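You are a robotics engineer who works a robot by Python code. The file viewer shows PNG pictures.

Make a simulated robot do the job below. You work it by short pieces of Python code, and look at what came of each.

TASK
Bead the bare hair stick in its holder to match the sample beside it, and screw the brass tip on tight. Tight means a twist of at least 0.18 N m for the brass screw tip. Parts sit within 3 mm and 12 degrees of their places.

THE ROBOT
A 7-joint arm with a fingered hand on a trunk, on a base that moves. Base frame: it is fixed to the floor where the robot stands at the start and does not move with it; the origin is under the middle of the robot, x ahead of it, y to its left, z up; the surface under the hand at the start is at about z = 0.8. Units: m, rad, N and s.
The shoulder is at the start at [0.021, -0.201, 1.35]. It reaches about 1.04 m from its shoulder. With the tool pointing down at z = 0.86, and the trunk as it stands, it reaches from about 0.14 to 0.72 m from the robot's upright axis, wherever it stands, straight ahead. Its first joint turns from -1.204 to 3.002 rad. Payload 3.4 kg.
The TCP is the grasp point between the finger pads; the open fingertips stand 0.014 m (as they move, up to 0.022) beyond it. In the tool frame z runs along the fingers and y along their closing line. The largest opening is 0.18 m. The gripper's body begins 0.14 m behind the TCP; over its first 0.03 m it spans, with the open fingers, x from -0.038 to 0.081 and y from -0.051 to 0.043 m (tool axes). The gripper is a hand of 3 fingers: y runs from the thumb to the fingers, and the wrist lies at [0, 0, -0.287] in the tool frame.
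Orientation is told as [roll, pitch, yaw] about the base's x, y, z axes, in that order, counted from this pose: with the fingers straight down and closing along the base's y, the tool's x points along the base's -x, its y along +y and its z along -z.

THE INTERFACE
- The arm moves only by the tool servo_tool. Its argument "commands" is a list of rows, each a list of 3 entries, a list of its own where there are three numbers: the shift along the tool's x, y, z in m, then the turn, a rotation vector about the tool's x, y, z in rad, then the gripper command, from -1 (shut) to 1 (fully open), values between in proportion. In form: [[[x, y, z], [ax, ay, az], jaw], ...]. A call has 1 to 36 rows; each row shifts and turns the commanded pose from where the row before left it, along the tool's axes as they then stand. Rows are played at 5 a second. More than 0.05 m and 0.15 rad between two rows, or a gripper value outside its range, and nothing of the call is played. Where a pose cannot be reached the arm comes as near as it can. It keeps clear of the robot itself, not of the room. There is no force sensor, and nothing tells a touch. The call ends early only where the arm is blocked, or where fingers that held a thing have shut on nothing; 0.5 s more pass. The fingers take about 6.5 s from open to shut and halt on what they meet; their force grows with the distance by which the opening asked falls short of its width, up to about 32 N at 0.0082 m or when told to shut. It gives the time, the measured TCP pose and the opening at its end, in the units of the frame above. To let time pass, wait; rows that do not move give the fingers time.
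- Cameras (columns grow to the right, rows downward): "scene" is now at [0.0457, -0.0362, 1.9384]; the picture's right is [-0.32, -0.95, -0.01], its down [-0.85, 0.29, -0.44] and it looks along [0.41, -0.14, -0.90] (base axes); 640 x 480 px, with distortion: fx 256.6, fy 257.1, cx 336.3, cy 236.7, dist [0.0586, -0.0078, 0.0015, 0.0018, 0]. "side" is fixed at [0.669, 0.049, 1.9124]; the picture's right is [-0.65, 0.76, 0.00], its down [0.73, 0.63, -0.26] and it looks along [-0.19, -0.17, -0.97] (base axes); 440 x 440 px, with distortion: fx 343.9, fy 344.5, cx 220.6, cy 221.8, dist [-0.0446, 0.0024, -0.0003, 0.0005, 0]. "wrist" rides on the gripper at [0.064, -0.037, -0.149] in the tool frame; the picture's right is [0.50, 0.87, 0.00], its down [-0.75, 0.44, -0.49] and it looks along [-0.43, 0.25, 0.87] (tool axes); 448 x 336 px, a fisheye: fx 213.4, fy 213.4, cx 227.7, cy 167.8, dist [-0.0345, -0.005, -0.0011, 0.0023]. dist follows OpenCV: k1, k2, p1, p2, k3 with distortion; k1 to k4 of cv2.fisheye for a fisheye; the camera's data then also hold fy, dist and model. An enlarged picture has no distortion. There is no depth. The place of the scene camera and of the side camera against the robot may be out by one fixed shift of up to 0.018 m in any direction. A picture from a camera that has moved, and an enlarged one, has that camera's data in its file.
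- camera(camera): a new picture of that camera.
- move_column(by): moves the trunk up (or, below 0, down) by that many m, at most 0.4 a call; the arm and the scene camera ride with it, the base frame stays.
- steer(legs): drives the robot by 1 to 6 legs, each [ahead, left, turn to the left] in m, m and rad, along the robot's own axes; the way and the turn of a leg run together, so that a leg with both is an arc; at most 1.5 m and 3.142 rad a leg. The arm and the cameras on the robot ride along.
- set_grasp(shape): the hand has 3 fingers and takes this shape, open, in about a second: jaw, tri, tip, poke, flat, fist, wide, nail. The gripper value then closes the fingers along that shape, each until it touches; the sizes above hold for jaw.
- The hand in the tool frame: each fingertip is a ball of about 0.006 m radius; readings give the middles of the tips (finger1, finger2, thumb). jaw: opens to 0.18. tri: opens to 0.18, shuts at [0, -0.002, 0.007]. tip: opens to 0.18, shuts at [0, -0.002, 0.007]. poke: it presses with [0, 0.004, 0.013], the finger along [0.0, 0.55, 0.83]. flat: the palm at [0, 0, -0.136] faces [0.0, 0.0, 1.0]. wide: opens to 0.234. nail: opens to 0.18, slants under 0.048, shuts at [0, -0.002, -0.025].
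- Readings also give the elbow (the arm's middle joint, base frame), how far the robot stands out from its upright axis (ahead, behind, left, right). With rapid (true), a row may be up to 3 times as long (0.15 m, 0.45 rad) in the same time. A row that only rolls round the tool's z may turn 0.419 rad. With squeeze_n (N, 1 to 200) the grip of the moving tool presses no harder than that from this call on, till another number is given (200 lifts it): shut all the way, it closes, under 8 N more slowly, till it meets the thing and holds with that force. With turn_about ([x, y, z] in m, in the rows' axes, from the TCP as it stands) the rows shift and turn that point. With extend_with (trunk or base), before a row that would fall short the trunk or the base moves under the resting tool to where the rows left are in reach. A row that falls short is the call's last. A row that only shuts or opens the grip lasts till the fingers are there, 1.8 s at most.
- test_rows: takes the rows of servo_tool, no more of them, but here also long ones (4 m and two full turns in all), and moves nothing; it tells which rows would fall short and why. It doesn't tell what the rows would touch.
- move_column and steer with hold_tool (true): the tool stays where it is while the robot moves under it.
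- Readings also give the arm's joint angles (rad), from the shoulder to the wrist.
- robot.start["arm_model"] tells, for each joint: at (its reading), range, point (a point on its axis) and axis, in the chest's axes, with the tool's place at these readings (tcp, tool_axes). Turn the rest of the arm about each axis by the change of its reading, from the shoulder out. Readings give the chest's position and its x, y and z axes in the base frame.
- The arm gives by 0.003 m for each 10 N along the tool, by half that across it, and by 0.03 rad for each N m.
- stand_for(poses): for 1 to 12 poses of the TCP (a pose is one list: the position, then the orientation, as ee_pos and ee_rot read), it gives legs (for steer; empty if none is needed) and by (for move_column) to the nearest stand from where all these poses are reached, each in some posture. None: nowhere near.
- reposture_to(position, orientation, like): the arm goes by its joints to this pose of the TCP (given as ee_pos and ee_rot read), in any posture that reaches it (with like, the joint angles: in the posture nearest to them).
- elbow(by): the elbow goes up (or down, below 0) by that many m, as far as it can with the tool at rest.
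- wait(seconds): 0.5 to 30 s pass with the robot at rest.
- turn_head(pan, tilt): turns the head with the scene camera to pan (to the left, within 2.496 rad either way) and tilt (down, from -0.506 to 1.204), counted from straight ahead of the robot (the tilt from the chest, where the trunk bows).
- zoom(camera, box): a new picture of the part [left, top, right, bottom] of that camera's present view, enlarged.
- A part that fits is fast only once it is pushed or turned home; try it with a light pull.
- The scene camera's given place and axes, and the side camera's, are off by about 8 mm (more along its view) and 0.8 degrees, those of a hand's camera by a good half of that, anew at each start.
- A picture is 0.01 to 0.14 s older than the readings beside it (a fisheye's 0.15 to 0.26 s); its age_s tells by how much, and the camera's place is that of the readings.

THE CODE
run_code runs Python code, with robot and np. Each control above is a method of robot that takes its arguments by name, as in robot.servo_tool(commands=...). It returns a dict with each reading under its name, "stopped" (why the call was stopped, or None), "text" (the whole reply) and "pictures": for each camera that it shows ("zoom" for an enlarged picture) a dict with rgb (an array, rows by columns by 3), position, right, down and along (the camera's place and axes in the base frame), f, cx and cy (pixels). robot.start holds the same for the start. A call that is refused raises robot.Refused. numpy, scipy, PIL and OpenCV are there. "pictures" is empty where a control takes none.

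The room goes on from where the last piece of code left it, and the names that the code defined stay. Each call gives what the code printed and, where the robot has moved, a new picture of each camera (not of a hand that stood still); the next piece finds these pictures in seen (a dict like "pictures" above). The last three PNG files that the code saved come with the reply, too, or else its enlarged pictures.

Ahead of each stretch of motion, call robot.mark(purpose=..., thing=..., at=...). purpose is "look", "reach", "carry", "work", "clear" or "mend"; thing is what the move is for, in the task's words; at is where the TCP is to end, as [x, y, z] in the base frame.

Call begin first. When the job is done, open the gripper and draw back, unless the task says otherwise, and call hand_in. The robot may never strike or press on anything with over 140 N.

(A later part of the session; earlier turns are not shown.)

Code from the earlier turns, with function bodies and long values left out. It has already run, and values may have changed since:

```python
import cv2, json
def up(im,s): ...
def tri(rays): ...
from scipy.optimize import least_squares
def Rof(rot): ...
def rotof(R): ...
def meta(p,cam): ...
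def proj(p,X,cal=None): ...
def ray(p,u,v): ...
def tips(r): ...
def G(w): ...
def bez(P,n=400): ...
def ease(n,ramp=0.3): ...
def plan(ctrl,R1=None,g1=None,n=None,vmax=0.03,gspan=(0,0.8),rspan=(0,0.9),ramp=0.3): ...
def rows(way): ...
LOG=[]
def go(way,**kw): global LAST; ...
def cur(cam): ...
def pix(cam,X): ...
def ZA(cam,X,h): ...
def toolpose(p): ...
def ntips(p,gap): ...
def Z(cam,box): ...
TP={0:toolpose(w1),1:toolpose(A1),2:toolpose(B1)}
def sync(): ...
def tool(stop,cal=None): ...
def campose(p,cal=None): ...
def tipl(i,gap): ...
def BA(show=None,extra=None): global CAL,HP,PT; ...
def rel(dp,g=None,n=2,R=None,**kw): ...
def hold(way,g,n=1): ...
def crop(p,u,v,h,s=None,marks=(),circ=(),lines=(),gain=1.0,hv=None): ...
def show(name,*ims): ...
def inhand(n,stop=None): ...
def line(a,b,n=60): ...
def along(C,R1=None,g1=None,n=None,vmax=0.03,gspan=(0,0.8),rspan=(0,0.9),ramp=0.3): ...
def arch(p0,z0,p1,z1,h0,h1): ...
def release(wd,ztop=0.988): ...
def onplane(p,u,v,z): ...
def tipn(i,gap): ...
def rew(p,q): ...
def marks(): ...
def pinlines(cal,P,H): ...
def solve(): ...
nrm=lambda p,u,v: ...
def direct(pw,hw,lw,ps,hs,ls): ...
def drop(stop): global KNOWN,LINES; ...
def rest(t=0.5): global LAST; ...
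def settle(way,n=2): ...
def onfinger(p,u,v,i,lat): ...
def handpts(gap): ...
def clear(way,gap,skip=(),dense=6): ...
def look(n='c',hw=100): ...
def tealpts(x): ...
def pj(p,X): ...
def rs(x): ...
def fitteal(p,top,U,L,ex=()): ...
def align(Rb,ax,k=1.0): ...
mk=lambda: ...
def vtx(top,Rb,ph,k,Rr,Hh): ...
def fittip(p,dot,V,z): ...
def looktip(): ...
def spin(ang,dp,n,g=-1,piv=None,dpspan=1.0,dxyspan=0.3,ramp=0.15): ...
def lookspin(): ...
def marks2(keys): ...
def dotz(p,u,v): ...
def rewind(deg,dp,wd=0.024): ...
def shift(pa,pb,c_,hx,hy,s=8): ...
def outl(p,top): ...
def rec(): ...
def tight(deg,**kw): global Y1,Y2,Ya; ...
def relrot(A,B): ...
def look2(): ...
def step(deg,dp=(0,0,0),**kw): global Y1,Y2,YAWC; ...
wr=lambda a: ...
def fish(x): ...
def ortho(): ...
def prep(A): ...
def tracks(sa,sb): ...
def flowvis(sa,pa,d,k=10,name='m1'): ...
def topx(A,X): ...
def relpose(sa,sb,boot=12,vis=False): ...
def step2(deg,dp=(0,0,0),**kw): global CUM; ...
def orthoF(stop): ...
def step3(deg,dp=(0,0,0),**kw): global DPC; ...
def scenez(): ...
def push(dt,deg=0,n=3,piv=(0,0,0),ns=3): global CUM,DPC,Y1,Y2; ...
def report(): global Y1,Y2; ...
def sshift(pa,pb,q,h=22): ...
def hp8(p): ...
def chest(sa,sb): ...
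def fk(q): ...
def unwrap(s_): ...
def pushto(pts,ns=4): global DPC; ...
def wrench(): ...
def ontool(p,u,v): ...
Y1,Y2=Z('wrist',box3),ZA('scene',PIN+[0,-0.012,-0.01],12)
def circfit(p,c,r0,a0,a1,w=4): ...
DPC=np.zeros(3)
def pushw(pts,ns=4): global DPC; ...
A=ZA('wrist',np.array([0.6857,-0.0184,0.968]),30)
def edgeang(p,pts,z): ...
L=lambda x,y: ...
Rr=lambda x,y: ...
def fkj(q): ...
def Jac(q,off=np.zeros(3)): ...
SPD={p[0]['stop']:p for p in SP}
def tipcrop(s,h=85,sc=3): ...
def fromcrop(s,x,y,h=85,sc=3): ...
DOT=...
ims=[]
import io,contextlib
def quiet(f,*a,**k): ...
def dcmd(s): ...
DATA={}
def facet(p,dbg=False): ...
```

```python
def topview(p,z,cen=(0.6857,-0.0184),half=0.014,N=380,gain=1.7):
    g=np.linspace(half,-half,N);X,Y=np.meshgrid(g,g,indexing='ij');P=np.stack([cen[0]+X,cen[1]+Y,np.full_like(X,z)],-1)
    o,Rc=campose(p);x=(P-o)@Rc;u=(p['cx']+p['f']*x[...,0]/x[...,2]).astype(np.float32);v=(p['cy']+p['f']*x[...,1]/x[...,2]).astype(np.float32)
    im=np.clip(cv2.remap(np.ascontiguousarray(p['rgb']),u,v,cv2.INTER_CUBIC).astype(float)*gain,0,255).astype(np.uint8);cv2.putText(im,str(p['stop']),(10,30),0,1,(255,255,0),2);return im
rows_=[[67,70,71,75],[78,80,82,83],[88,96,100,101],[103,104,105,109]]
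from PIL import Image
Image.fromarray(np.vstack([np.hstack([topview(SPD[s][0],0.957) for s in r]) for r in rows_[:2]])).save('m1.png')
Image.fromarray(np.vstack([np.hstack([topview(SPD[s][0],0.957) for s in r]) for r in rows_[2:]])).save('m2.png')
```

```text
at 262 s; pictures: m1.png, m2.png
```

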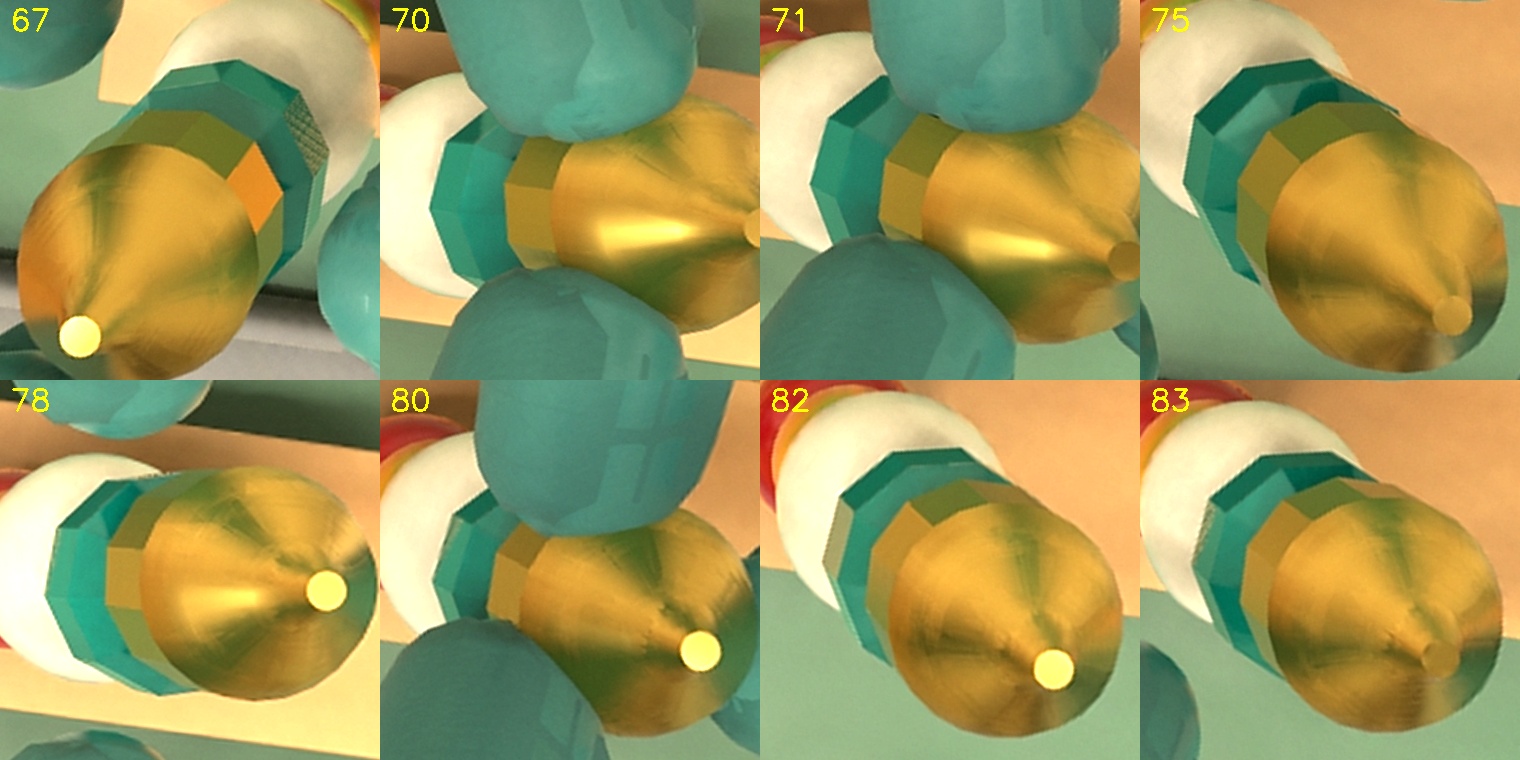

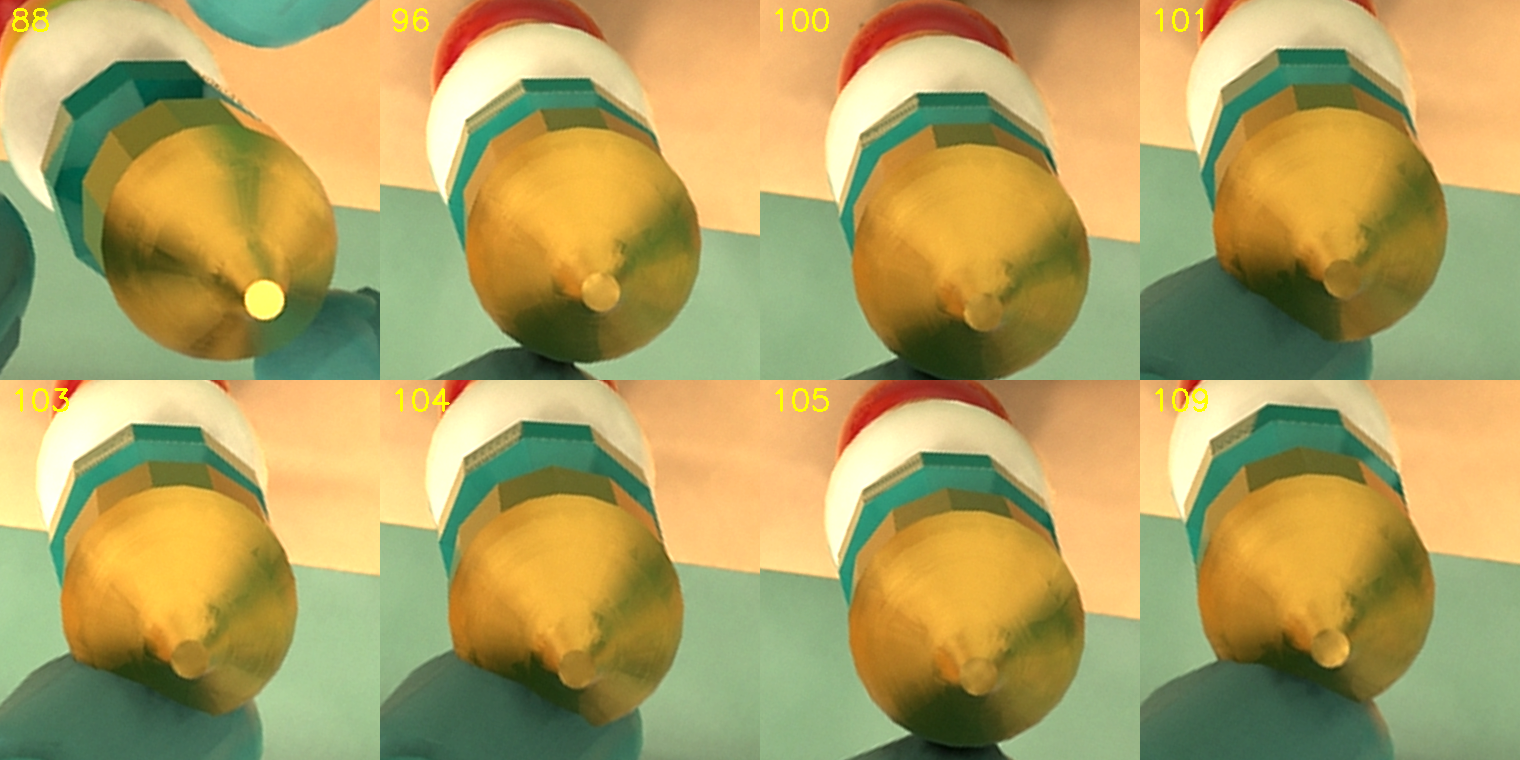

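```python
for s in list(range(67,91)):
    c_,r_=LOG[s-1]
    T=np.array(r_['fingertips'])*1000
    print(s,r_['time'],r_['shape'],'yaw',round(np.degrees(r_['ee_rot'][2]),1),'cmdyaw',None if 'R' not in c_ else round(np.degrees(rotof(c_['R'])[2]),1),'g',c_.get('g'),'gap',r_['finger_gap'],'tips',np.round(T,1).tolist(),'ang',np.round(np.degrees(np.arctan2(T[:,1],T[:,0]))),r_['stopped'])
def full(s):
    im=crop(SPD[s][0],224,224,190,s=1,gain=1.6);cv2.putText(im,str(s),(40,60),0,1,(255,255,0),2);return im
Image.fromarray(np.vstack([np.hstack([full(s) for s in r]) for r in ([71,72,79,80],[81,83,84,85],[87,88,89,90])])).save('m1.png')
```

```text
67 170.4 nail yaw 115.1 cmdyaw 115.1 g -0.7333333333333334 gap 0.0238 tips [[16.1, 10.1, -25.4], [-15.4, 8.3, -24.5], [0.2, -18.7, -24.5]] ang [ 32. 152. -89.] None
68 172.1 nail yaw 115.0 cmdyaw 115.1 g -1 gap 0.0145 tips [[12.0, 5.9, -25.5], [-9.9, 6.1, -26.6], [-0.3, -11.1, -26.7]] ang [ 26. 148. -92.] None
69 176.6 nail yaw -19.9 cmdyaw -20.0 g -1 gap 0.0134 tips [[9.9, 6.9, -26.4], [-10.6, 6.4, -26.0], [-0.3, -11.1, -26.7]] ang [ 35. 149. -92.] None
70 180.3 nail yaw -125.1 cmdyaw -125.0 g -1 gap 0.0142 tips [[10.5, 6.2, -25.8], [-9.6, 5.8, -26.6], [-1.2, -12.3, -27.0]] ang [ 31. 149. -96.] None
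71 181.8 nail yaw -140.0 cmdyaw -140.0 g -1 gap 0.0142 tips [[10.5, 5.4, -26.3], [-9.6, 5.8, -26.6], [-1.2, -12.3, -27.0]] ang [ 27. 149. -96.] None
72 183.7 nail yaw -160.4 cmdyaw -160.0 g -1 gap 0.0123 tips [[1.4, 8.6, -28.0], [-6.1, 3.5, -29.7], [-0.6, -12.9, -27.3]] ang [ 81. 150. -93.] None
73 185.4 nail yaw -160.1 cmdyaw -160.3 g -0.7333333333333334 gap 0.0219 tips [[7.4, 12.4, -28.0], [-10.8, 6.8, -30.5], [0.5, -16.2, -26.6]] ang [ 59. 148. -88.] None
74 186.4 nail yaw -160.1 cmdyaw None g None gap 0.0218 tips [[7.4, 12.4, -28.0], [-9.8, 5.9, -29.8], [0.5, -16.2, -26.6]] ang [ 59. 149. -88.] None
75 187.3 nail yaw -160.1 cmdyaw -160.1 g -0.6222222222222222 gap 0.0333 tips [[19.5, 11.4, -25.4], [-20.1, 11.6, -24.5], [-0.6, -22.9, -24.1]] ang [ 30. 150. -92.] None
76 188.6 nail yaw -160.1 cmdyaw -160.1 g -0.6222222222222222 gap 0.0336 tips [[19.9, 11.3, -24.2], [-20.1, 11.6, -24.5], [-0.6, -22.9, -24.1]] ang [ 30. 150. -92.] None
77 189.5 tri yaw -160.1 cmdyaw None g None gap 0.1788 tips [[83.0, 48.0, 7.2], [-82.4, 48.4, 7.0], [-0.6, -94.6, 8.2]] ang [ 30. 150. -90.] None
78 200.8 tri yaw -122.1 cmdyaw -122.1 g -0.7111111111111111 gap 0.0256 tips [[15.9, 9.9, 7.2], [-15.7, 8.8, 6.8], [0.5, -18.8, 8.1]] ang [ 32. 151. -88.] None
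79 202.2 tri yaw -122.2 cmdyaw -122.2 g -1 gap 0.02 tips [[8.7, 5.5, 5.0], [-8.5, 6.2, 5.3], [0.0, -10.0, 3.6]] ang [ 32. 144. -90.] None
80 204.4 tri yaw -142.0 cmdyaw -142.2 g -1 gap 0.0185 tips [[10.5, 3.4, 4.7], [-7.6, 7.1, 5.0], [-0.3, -10.9, 4.9]] ang [ 18. 137. -92.] None
81 206.7 tri yaw -162.1 cmdyaw -162.0 g -1 gap 0.0 tips [[5.5, 11.3, 7.2], [-1.3, -13.5, 2.8], [-0.3, 4.9, 2.2]] ang [ 64. -96.  94.] None
82 208.6 tri yaw -162.1 cmdyaw -162.0 g -0.5777777777777777 gap 0.038 tips [[22.2, 13.8, 7.1], [-22.2, 13.1, 7.5], [0.2, -25.7, 6.9]] ang [ 32. 149. -90.] None
83 210.4 tri yaw -153.2 cmdyaw -153.1 g -0.7444444444444445 gap 0.0226 tips [[16.3, 8.5, 7.7], [-17.6, 8.7, 8.2], [-0.3, -17.7, 7.8]] ang [ 28. 154. -91.] None
84 212.5 tri yaw -153.2 cmdyaw -153.1 g -1 gap 0.0116 tips [[10.2, 5.0, 6.9], [-10.2, 7.3, 7.4], [0.4, -9.1, 5.3]] ang [ 26. 144. -87.] None
85 213.7 tri yaw -162.1 cmdyaw -162.0 g -1 gap 0.0123 tips [[10.2, 2.8, 6.9], [-8.5, 9.4, 7.6], [0.4, -9.1, 5.3]] ang [ 15. 132. -87.] None
86 214.2 tri yaw -162.0 cmdyaw None g None gap 0.0123 tips [[10.0, 3.7, 6.2], [-9.6, 7.7, 6.3], [0.4, -9.1, 5.3]] ang [ 20. 141. -87.] None
87 216.2 tri yaw -166.8 cmdyaw -166.9 g -1 gap 0.0055 tips [[-28.7, 4.6, -6.9], [-5.6, -12.1, 0.4], [0.1, -5.6, 4.0]] ang [ 171. -115.  -89.] None
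88 217.4 tri yaw -167.1 cmdyaw -166.8 g -0.7555555555555555 gap 0.0199 tips [[15.4, 8.7, 8.3], [-14.9, 8.0, 8.7], [0.2, -16.7, 8.5]] ang [ 29. 152. -89.] None
89 221.1 tri yaw -175.8 cmdyaw -176.1 g -1 gap 0.0034 tips [[6.9, -3.4, 7.3], [-6.9, -4.6, 7.9], [-0.2, -6.0, 4.1]] ang [ -26. -146.  -92.] None
90 222.6 tri yaw -176.1 cmdyaw -175.9 g -0.7333333333333334 gap 0.0235 tips [[15.5, 10.2, 6.8], [-15.7, 10.3, 6.6], [0.6, -18.0, 6.9]] ang [ 33. 147. -88.] None
at 262 s; pictures: m1.png
```

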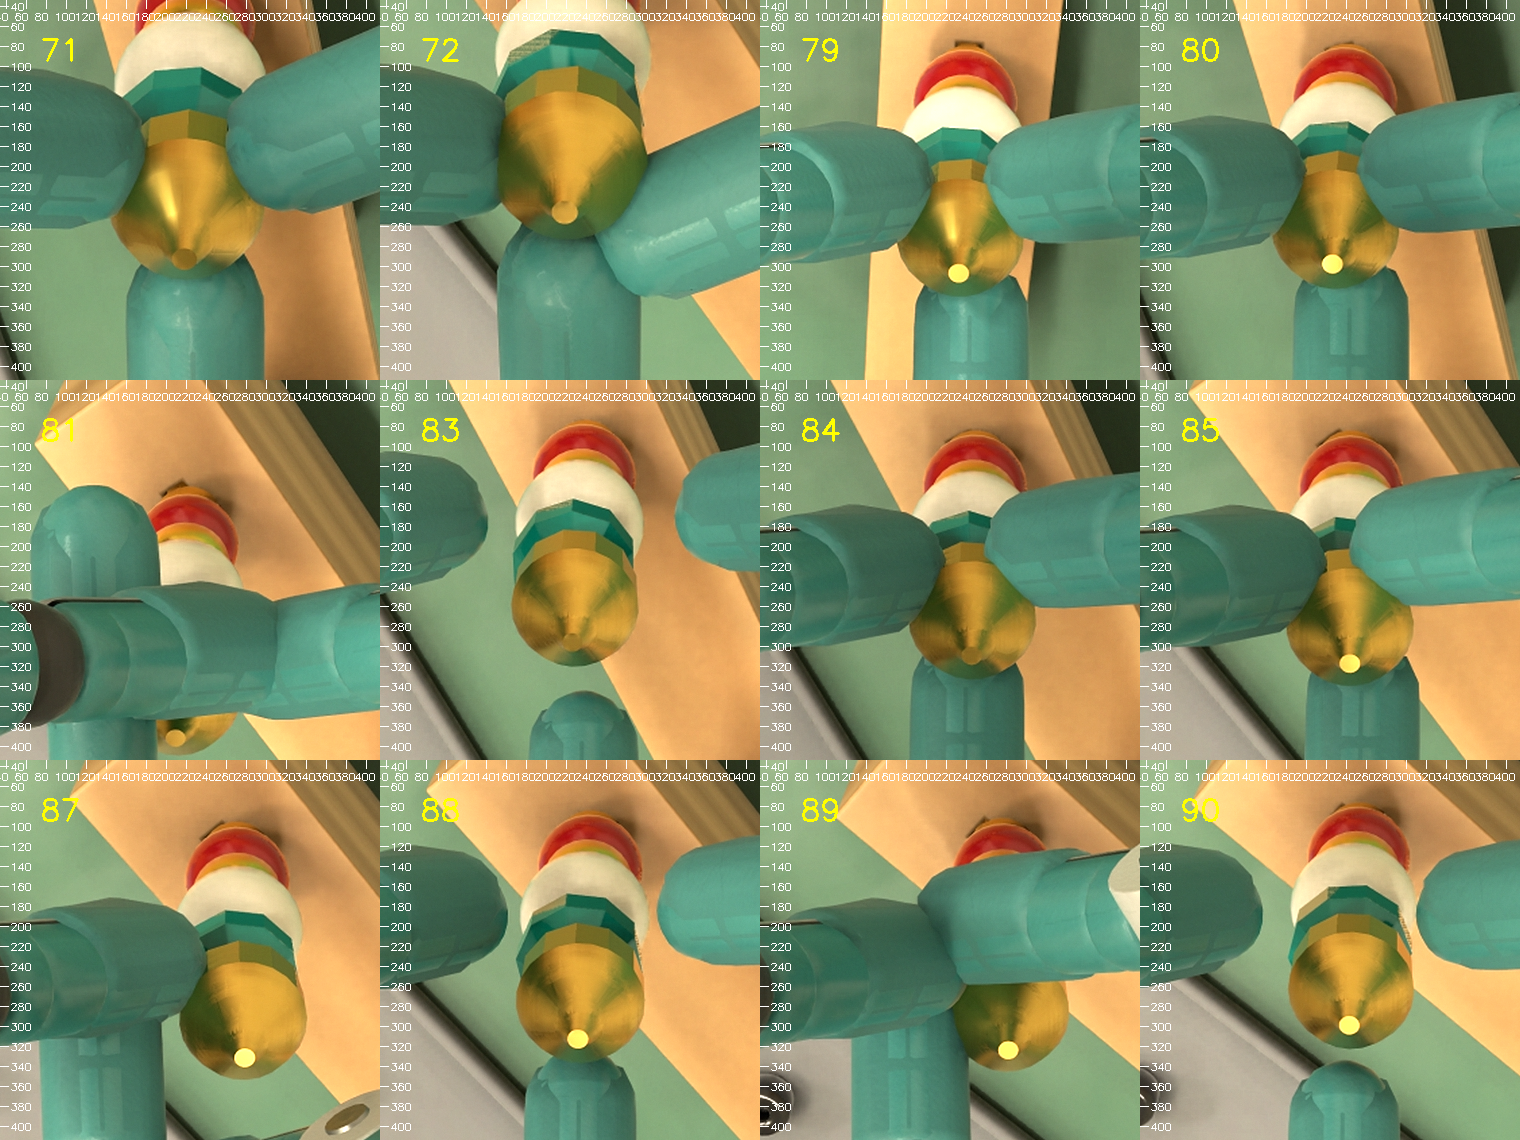

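```python
print(np.round(quiet(relpose,105,104,boot=2)*1000,2))
robot.mark(purpose='work',thing='brass tip',at=[0.678,-0.037,0.972])
th0=np.array([-15.6,0.8]);pts=[]
angs=[42,54,70,88,106,124,142,159,173,181];rad=[18.2,17.3,16.8,16.8,16.7,16.7,16.8,16.8,16.3,15.0]
for i,(a_,r_) in enumerate(zip(angs,rad)):
    t_=r_*np.array([np.cos(np.radians(a_)),np.sin(np.radians(a_))])-th0
    pts.append(np.r_[t_,2.5-2.2*min(1,(i+1)/7)])
for x_ in (3.5,7.5,12.5,18,23.5,28.5,32,34):
    pts.append(np.array([x_,-0.6-4.2*max(0,x_-3.5)/30.5,0.3]))
pts=[p/1000-DPC for p in pts]
print(np.round(np.array(pts)*1000,1))
pushw(pts,ns=3)
print(DPC,facet(Y1))
```

```text
[ 3.34 37.5  50.97  8.83 -0.66 -1.35]
[[ -2.9   0.8  -0.3]
 [ -6.2   2.6  -0.6]
 [-10.7   4.4  -0.9]
 [-15.8   5.4  -1.2]
 [-21.    4.7  -1.5]
 [-25.7   2.5  -1.9]
 [-29.6  -1.   -2.2]
 [-32.1  -5.3  -2.2]
 [-32.6  -9.4  -2.2]
 [-31.4 -11.6  -2.2]
 [-28.5 -11.2  -2.2]
 [-24.5 -11.7  -2.2]
 [-19.5 -12.4  -2.2]
 [-14.  -13.1  -2.2]
 [ -8.5 -13.9  -2.2]
 [ -3.5 -14.6  -2.2]
 [  0.  -15.1  -2.2]
 [  2.  -15.4  -2.2]]
t 267.2 stopped None 
 cmd [ 0.7022 -0.0425  0.9733] [-0.     -0.0019  3.1396] 
 got [0.6809, -0.0377, 0.9737] [-0.002, -0.032, -3.096] gap 0.0242 
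 tips [[0.0161, 0.0089, 0.0067], [-0.0157, 0.0103, 0.0066], [-0.0003, -0.0199, 0.0083]] 
 q [1.054, -0.007, -0.726, 1.026, 0.668, -1.906, 2.175] elbow [0.3658, -0.1759, 1.18] chest [-0.0066, -0.0006, 1.3477]
 TRUE 111 [ 0.6785 -0.038   0.9732] [-0.0019 -0.0344 -3.0955]
105 -> 111 n 87 rot mrad [ 2.48 33.9  47.82] +- [0.38 0.2  0.26] shift mm [ 8.46 -1.46  0.22]
deflection world mm [-25.54   3.34  -0.08] tool [-25.34  -4.51   0.96] yaw mrad 47.82
105 -> 111 n 87 rot mrad [ 2.48 33.9  47.82] +- [0.07 0.09 0.08] shift mm [ 8.46 -1.46  0.22]
trunk 105 111 n 215 shift at TCP mm [-7.62  0.34  4.95] rot mrad [ 2.11 -3.94  1.32] med res 2.68
force on hand, tool N [-117.2  -25.4   18.8] arm rot mrad [ 0.38 37.84 46.5 ]
[ 0.034  -0.0048  0.0003] (np.float64(19.826025181332426), array([687.4837, -17.3911]), 121, np.float64(0.00881123651292759))
at 267 s; pictures: scene, wrist, side, m1.png, m2.png
```

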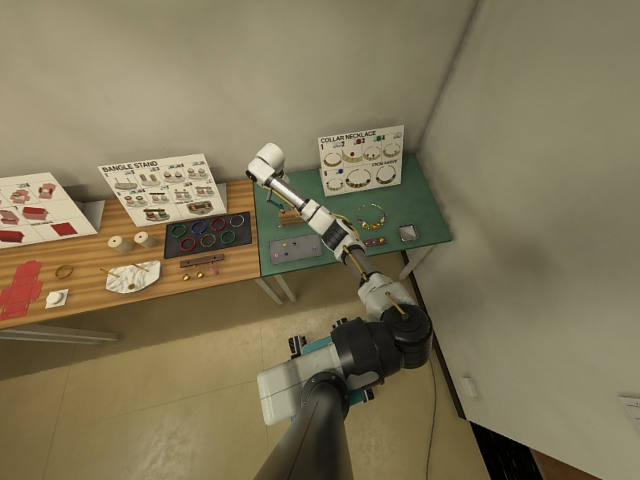

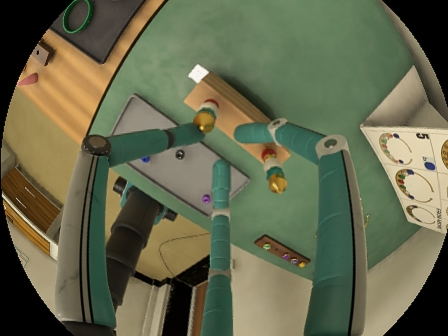

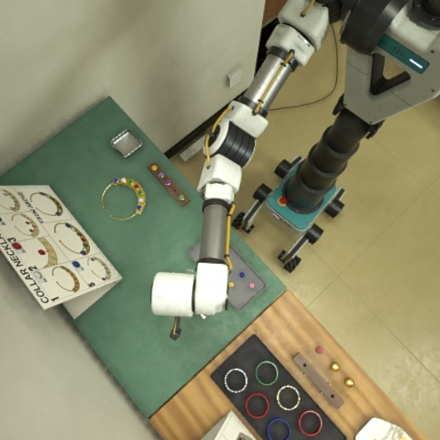

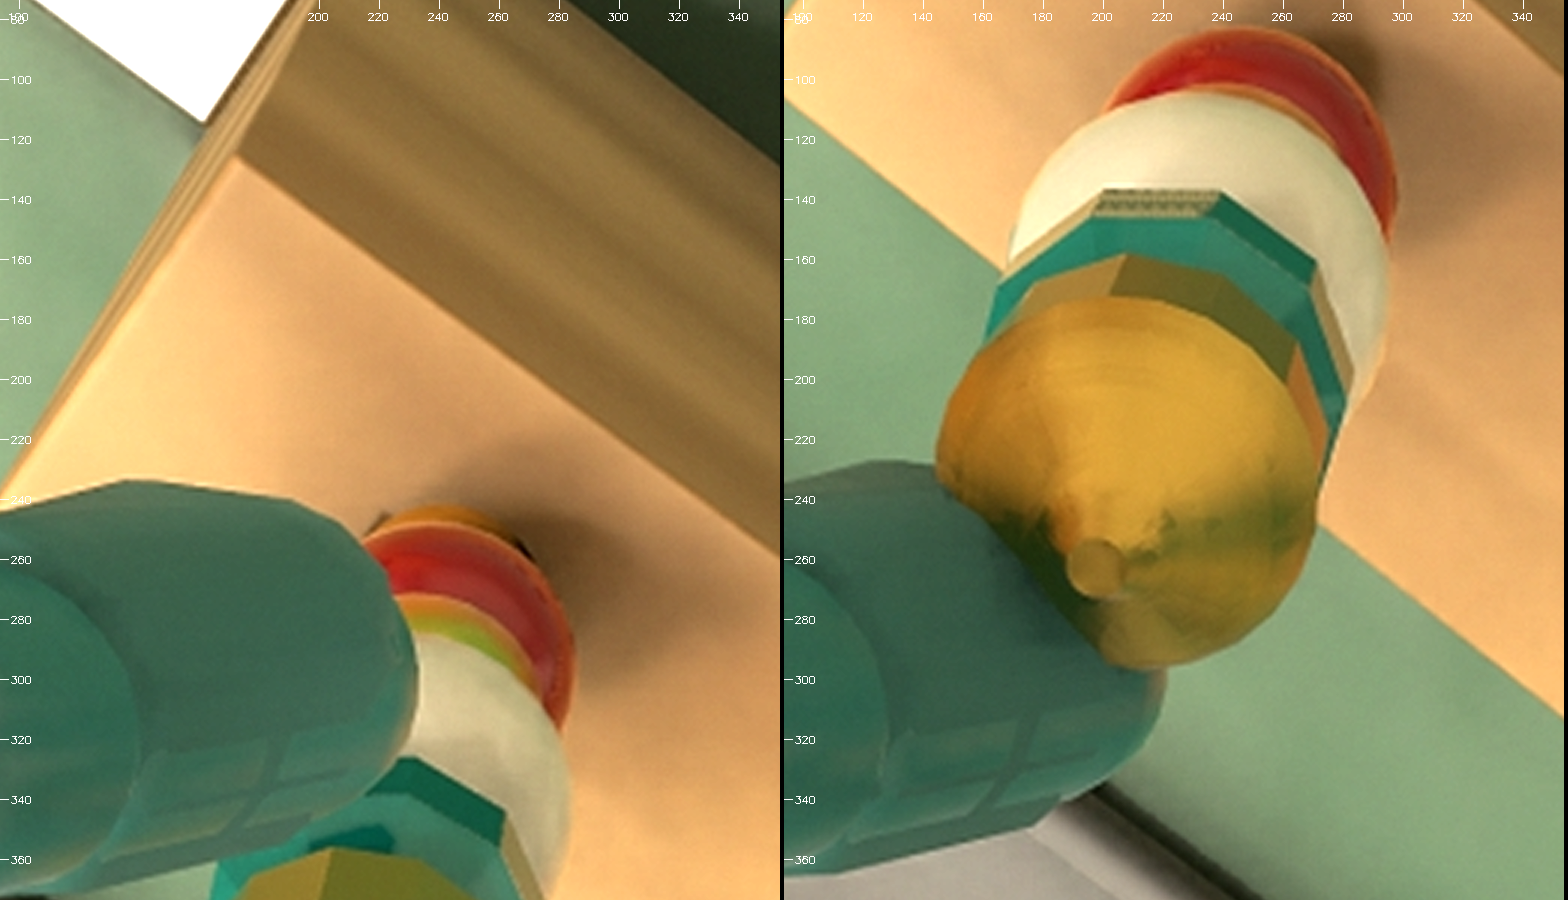

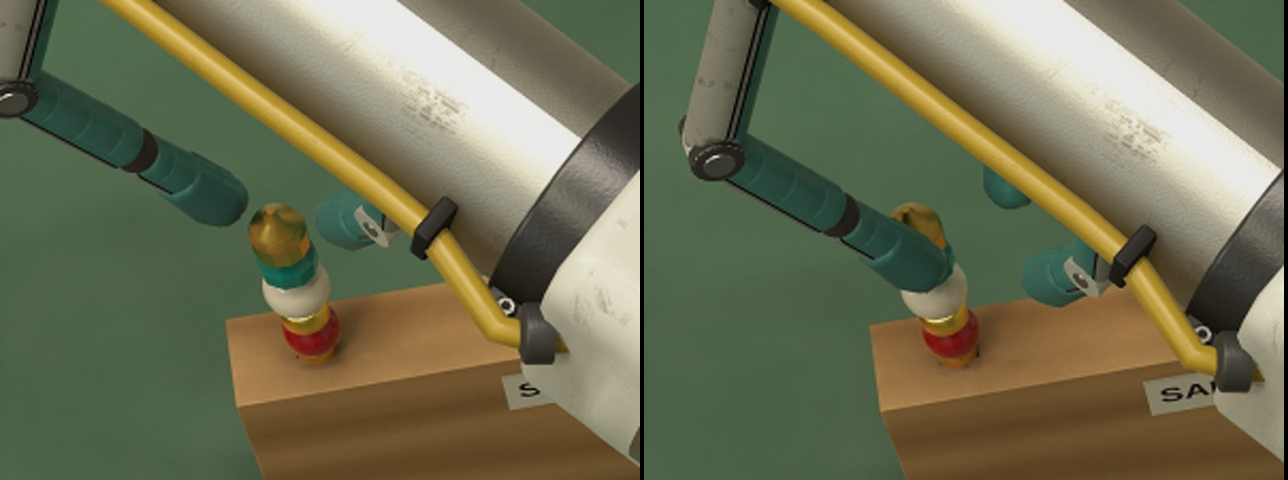

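```python
def status():
    s=len(LOG);r=facet(Y1);o,Rt,_=tool(s);r_=LOG[-1][1]
    print('angle',None if r is None else (round(r[0],1),r[2]),'axis in tool',None if r is None else np.round(Rt.T@(np.r_[r[1]/1000,0.962]-o)*1000,1),'thumb',r_['fingertips'][2],'trunk',np.round((np.array(r_['chest axes'][2][:2])-[0.0077,-0.0021])*1e3,1),'DPC',DPC)
status()
pushw([np.array([0,0.0015,0]),np.array([0,0.0035,0])],ns=3);status()
```

```text
angle (np.float64(19.8), 121) axis in tool [ 10.3 -20.1  10.9] thumb [-0.0003, -0.0199, 0.0083] trunk [-9.3  1. ] DPC [ 0.034  -0.0048  0.0003]
t 268.3 stopped None 
 cmd [ 0.6785 -0.0345  0.9732] [-0.     -0.0019  3.1396] 
 got [0.6786, -0.036, 0.9735] [-0.002, -0.034, -3.1] gap 0.023 
 tips [[0.0161, 0.0089, 0.0067], [-0.0157, 0.0103, 0.0066], [-0.0005, -0.017, 0.0068]] 
 q [1.054, -0.014, -0.726, 1.019, 0.665, -1.904, 2.182] elbow [0.3681, -0.1774, 1.177] chest [-0.0066, -0.0006, 1.3477]
 TRUE 112 [ 0.6784 -0.0339  0.975 ] [ 0.0008 -0.0357 -3.099 ]
105 -> 112 n 80 rot mrad [ 2.13 34.13 44.99] +- [0.25 0.28 0.18] shift mm [ 8.32  2.04 -0.54]
deflection world mm [-25.68   3.34  -0.84] tool [-25.47  -4.44   1.75] yaw mrad 44.99
105 -> 112 n 80 rot mrad [ 2.13 34.13 44.99] +- [0.43 0.08 0.25] shift mm [ 8.32  2.04 -0.54]
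trunk 105 112 n 215 shift at TCP mm [-7.66  0.32  5.  ] rot mrad [ 2.05 -3.96  1.26] med res 2.72
force on hand, tool N [-117.7  -25.3   21.6] arm rot mrad [ 0.08 38.09 43.73]
angle (np.float64(19.7), 112) axis in tool [  9.5 -16.7  12.7] thumb [-0.0005, -0.017, 0.0068] trunk [-9.3  1.1] DPC [ 0.034  -0.0013  0.0003]
at 268 s; pictures: scene, wrist, side, m1.png, m2.png
```

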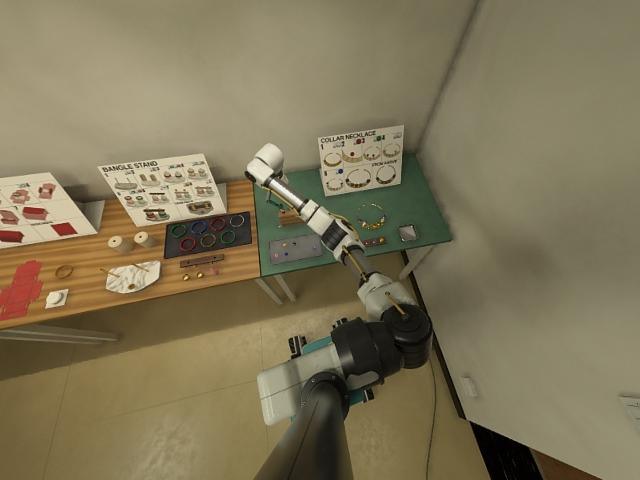

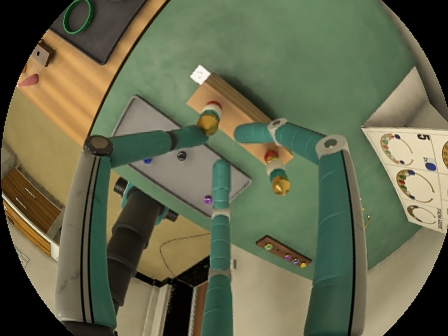

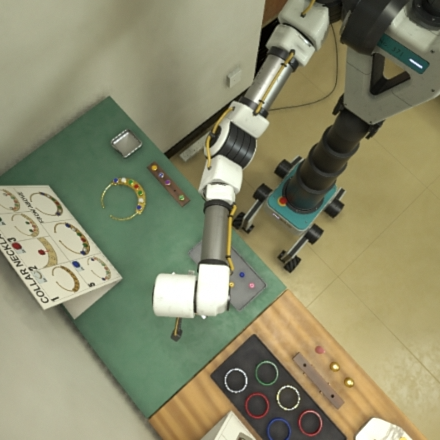

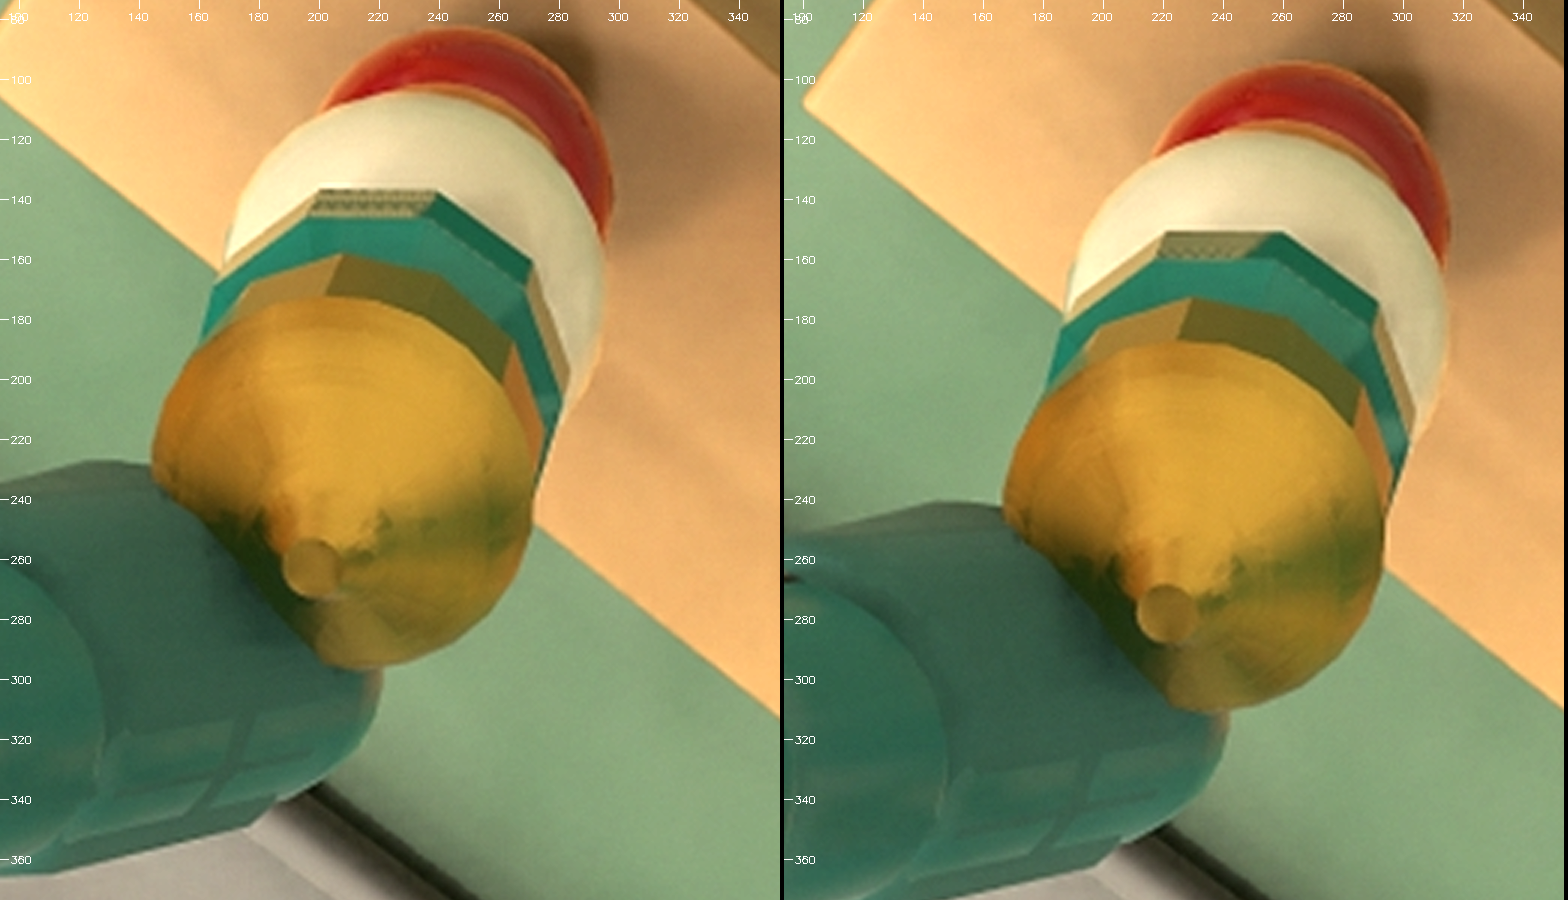

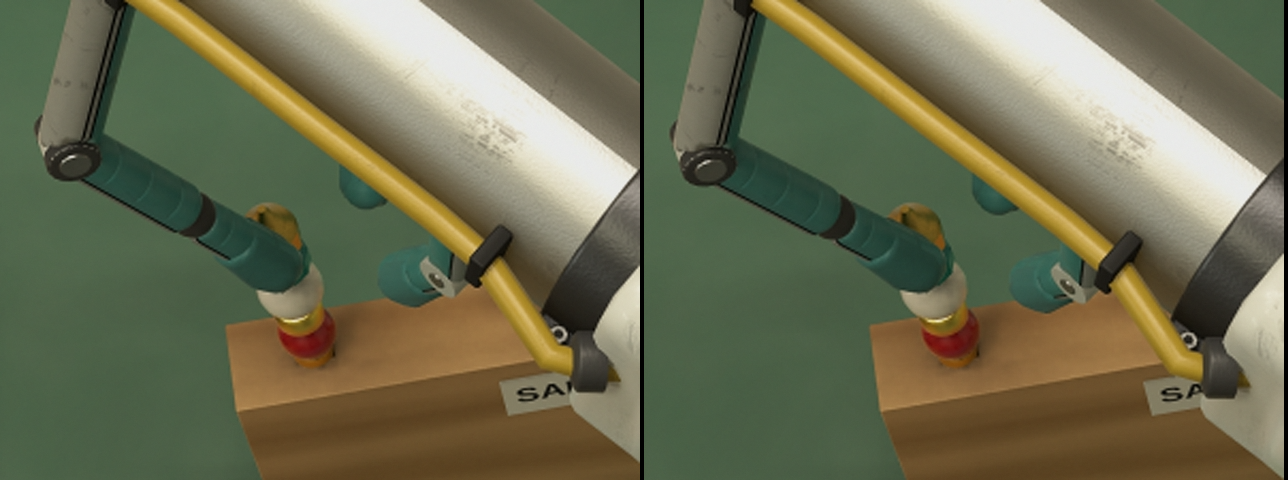

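```python
pushw([np.array([0,0.002,0]),np.array([0,0.0045,0])],ns=3);status()
```

```text
t 269.9 stopped None 
 cmd [ 0.6784 -0.0294  0.975 ] [-0.     -0.0019  3.1396] 
 got [0.6793, -0.0341, 0.9743] [0.004, -0.034, -3.106] gap 0.0225 
 tips [[0.0161, 0.0089, 0.0067], [-0.0157, 0.0103, 0.0066], [-0.0005, -0.017, 0.0068]] 
 q [1.059, -0.023, -0.73, 1.007, 0.66, -1.902, 2.185] elbow [0.3649, -0.1701, 1.1794] chest [-0.0056, -0.0027, 1.3475]
 TRUE 113 [ 0.6782 -0.0335  0.9722] [ 0.005  -0.0352 -3.1031]
105 -> 113 n 82 rot mrad [-1.76 35.66 39.44] +- [0.41 0.27 0.22] shift mm [ 8.24  3.57 -0.77]
deflection world mm [-25.76   0.37  -1.07] tool [-25.67  -1.37   1.97] yaw mrad 39.44
105 -> 113 n 82 rot mrad [-1.76 35.66 39.44] +- [0.07 0.16 0.11] shift mm [ 8.24  3.57 -0.77]
trunk 105 113 n 215 shift at TCP mm [-7.79 -0.57  5.12] rot mrad [ 2.74 -4.02  0.99] med res 2.6
force on hand, tool N [-117.9  -11.1   22.7] arm rot mrad [-4.51 39.68 38.44]
angle (np.float64(19.2), 103) axis in tool [ 10.3 -15.9   9.8] thumb [-0.0005, -0.017, 0.0068] trunk [-9.5 -0.1] DPC [0.034  0.0032 0.0003]
at 270 s; pictures: scene, wrist, side, m1.png, m2.png
```

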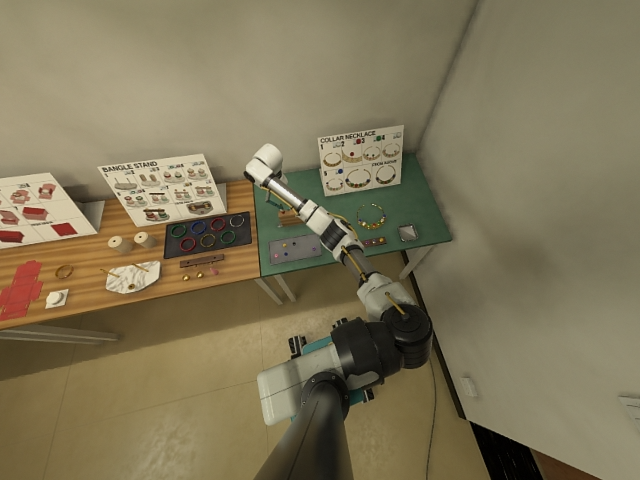

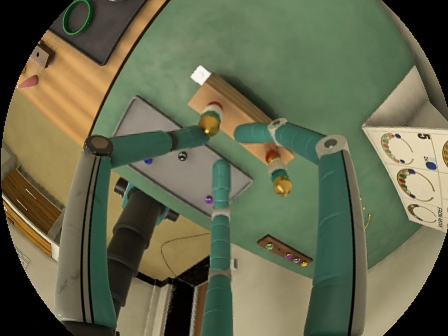

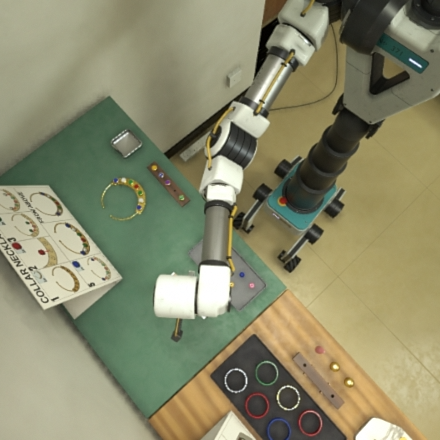

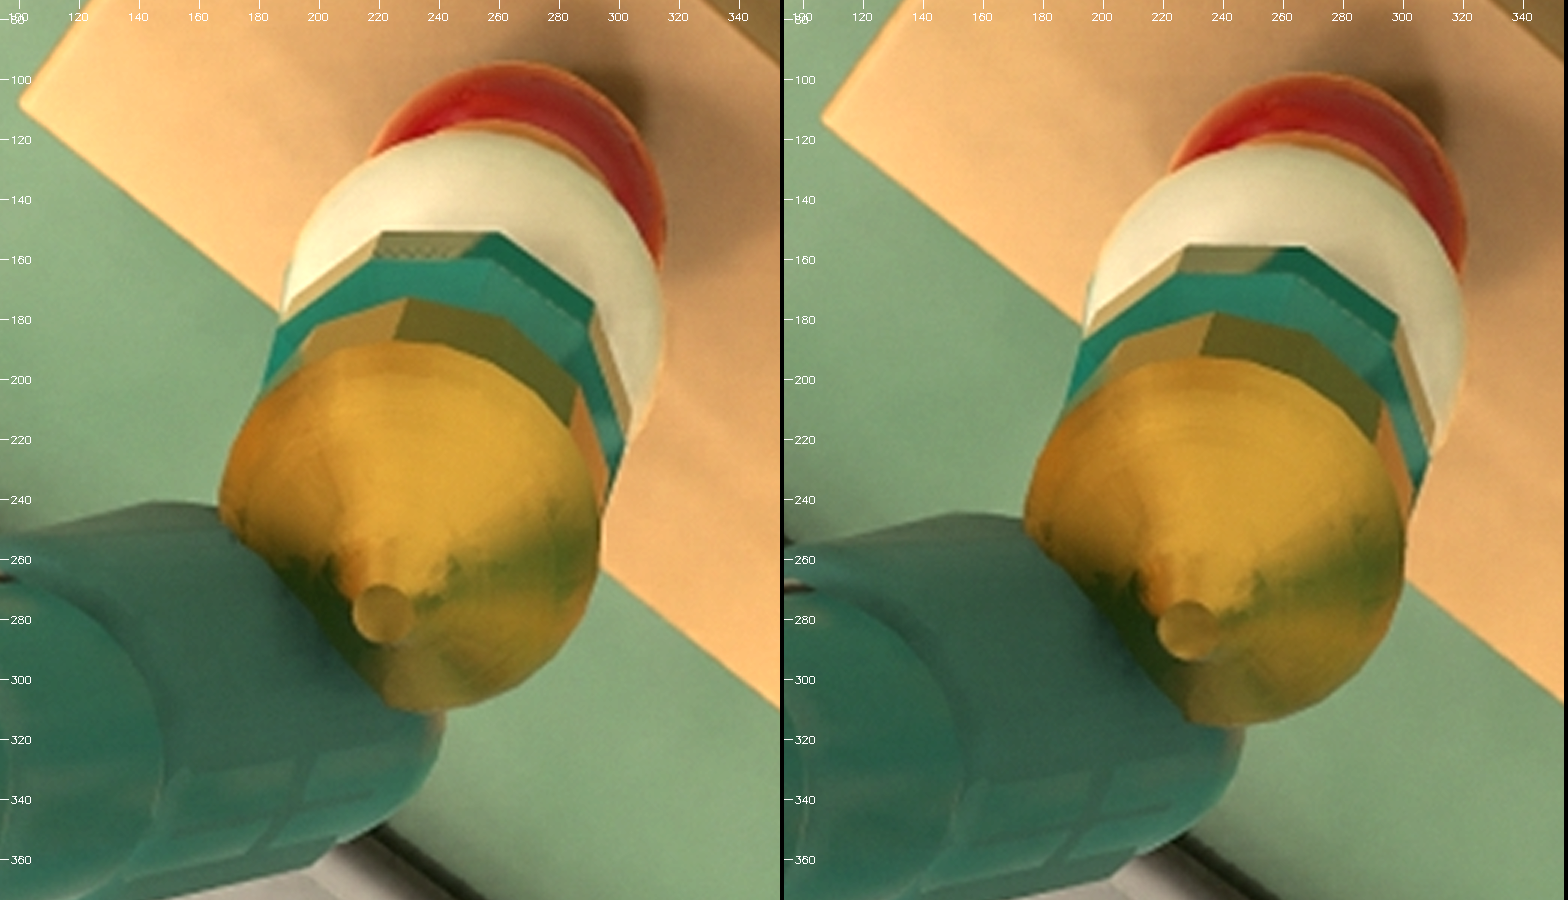

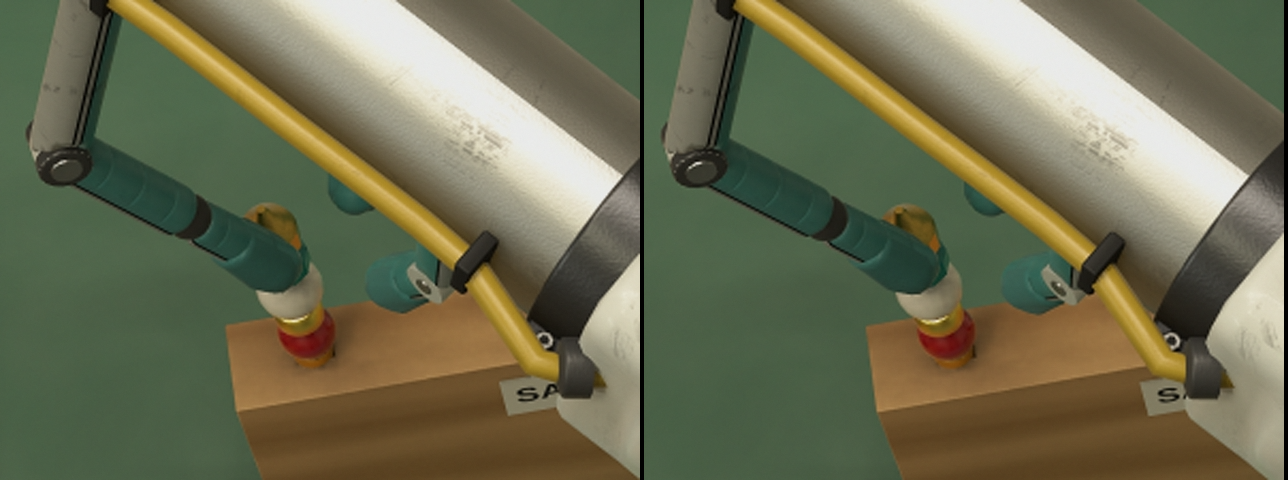

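```python
pushw([np.array([0,0.002,0]),np.array([0,0.0045,0])],ns=3);status()
```

```text
t 272.3 stopped None 
 cmd [ 0.6782 -0.029   0.9722] [-0.     -0.0019  3.1396] 
 got [0.7037, -0.0299, 0.9754] [0.005, 0.0, 3.141] gap 0.0234 
 tips [[0.0161, 0.0089, 0.0067], [-0.0157, 0.0103, 0.0066], [0.0002, -0.0192, 0.0076]] 
 q [1.077, -0.021, -0.749, 1.002, 0.658, -1.866, 2.229] elbow [0.3689, -0.1702, 1.1866] chest [0.0059, -0.0028, 1.3489]
 TRUE 114 [ 0.7011 -0.0295  0.9755] [0.0031 0.0002 3.1388]
105 -> 114 n 45 rot mrad [-1.33  0.56  0.52] +- [0.33 0.73 0.3 ] shift mm [32.47  7.65  1.96]
deflection world mm [-1.53 -0.05  1.66] tool [-1.53  0.06 -1.66] yaw mrad 0.52
105 -> 114 n 45 rot mrad [-1.33  0.56  0.52] +- [0.44 0.56 0.14] shift mm [32.47  7.65  1.96]
trunk 105 114 n 214 shift at TCP mm [ 0.15  0.31 -0.17] rot mrad [-0.29  0.04  0.09] med res 0.21
force on hand, tool N [-11.2   2.5  -6.1] arm rot mrad [-1.04  0.52  0.43]
angle (np.float64(19.2), 53) axis in tool [-16.9  -9.8  13.5] thumb [0.0002, -0.0192, 0.0076] trunk [0.  0.2] DPC [0.034  0.0077 0.0003]
at 272 s; pictures: scene, wrist, side, m1.png, m2.png
```

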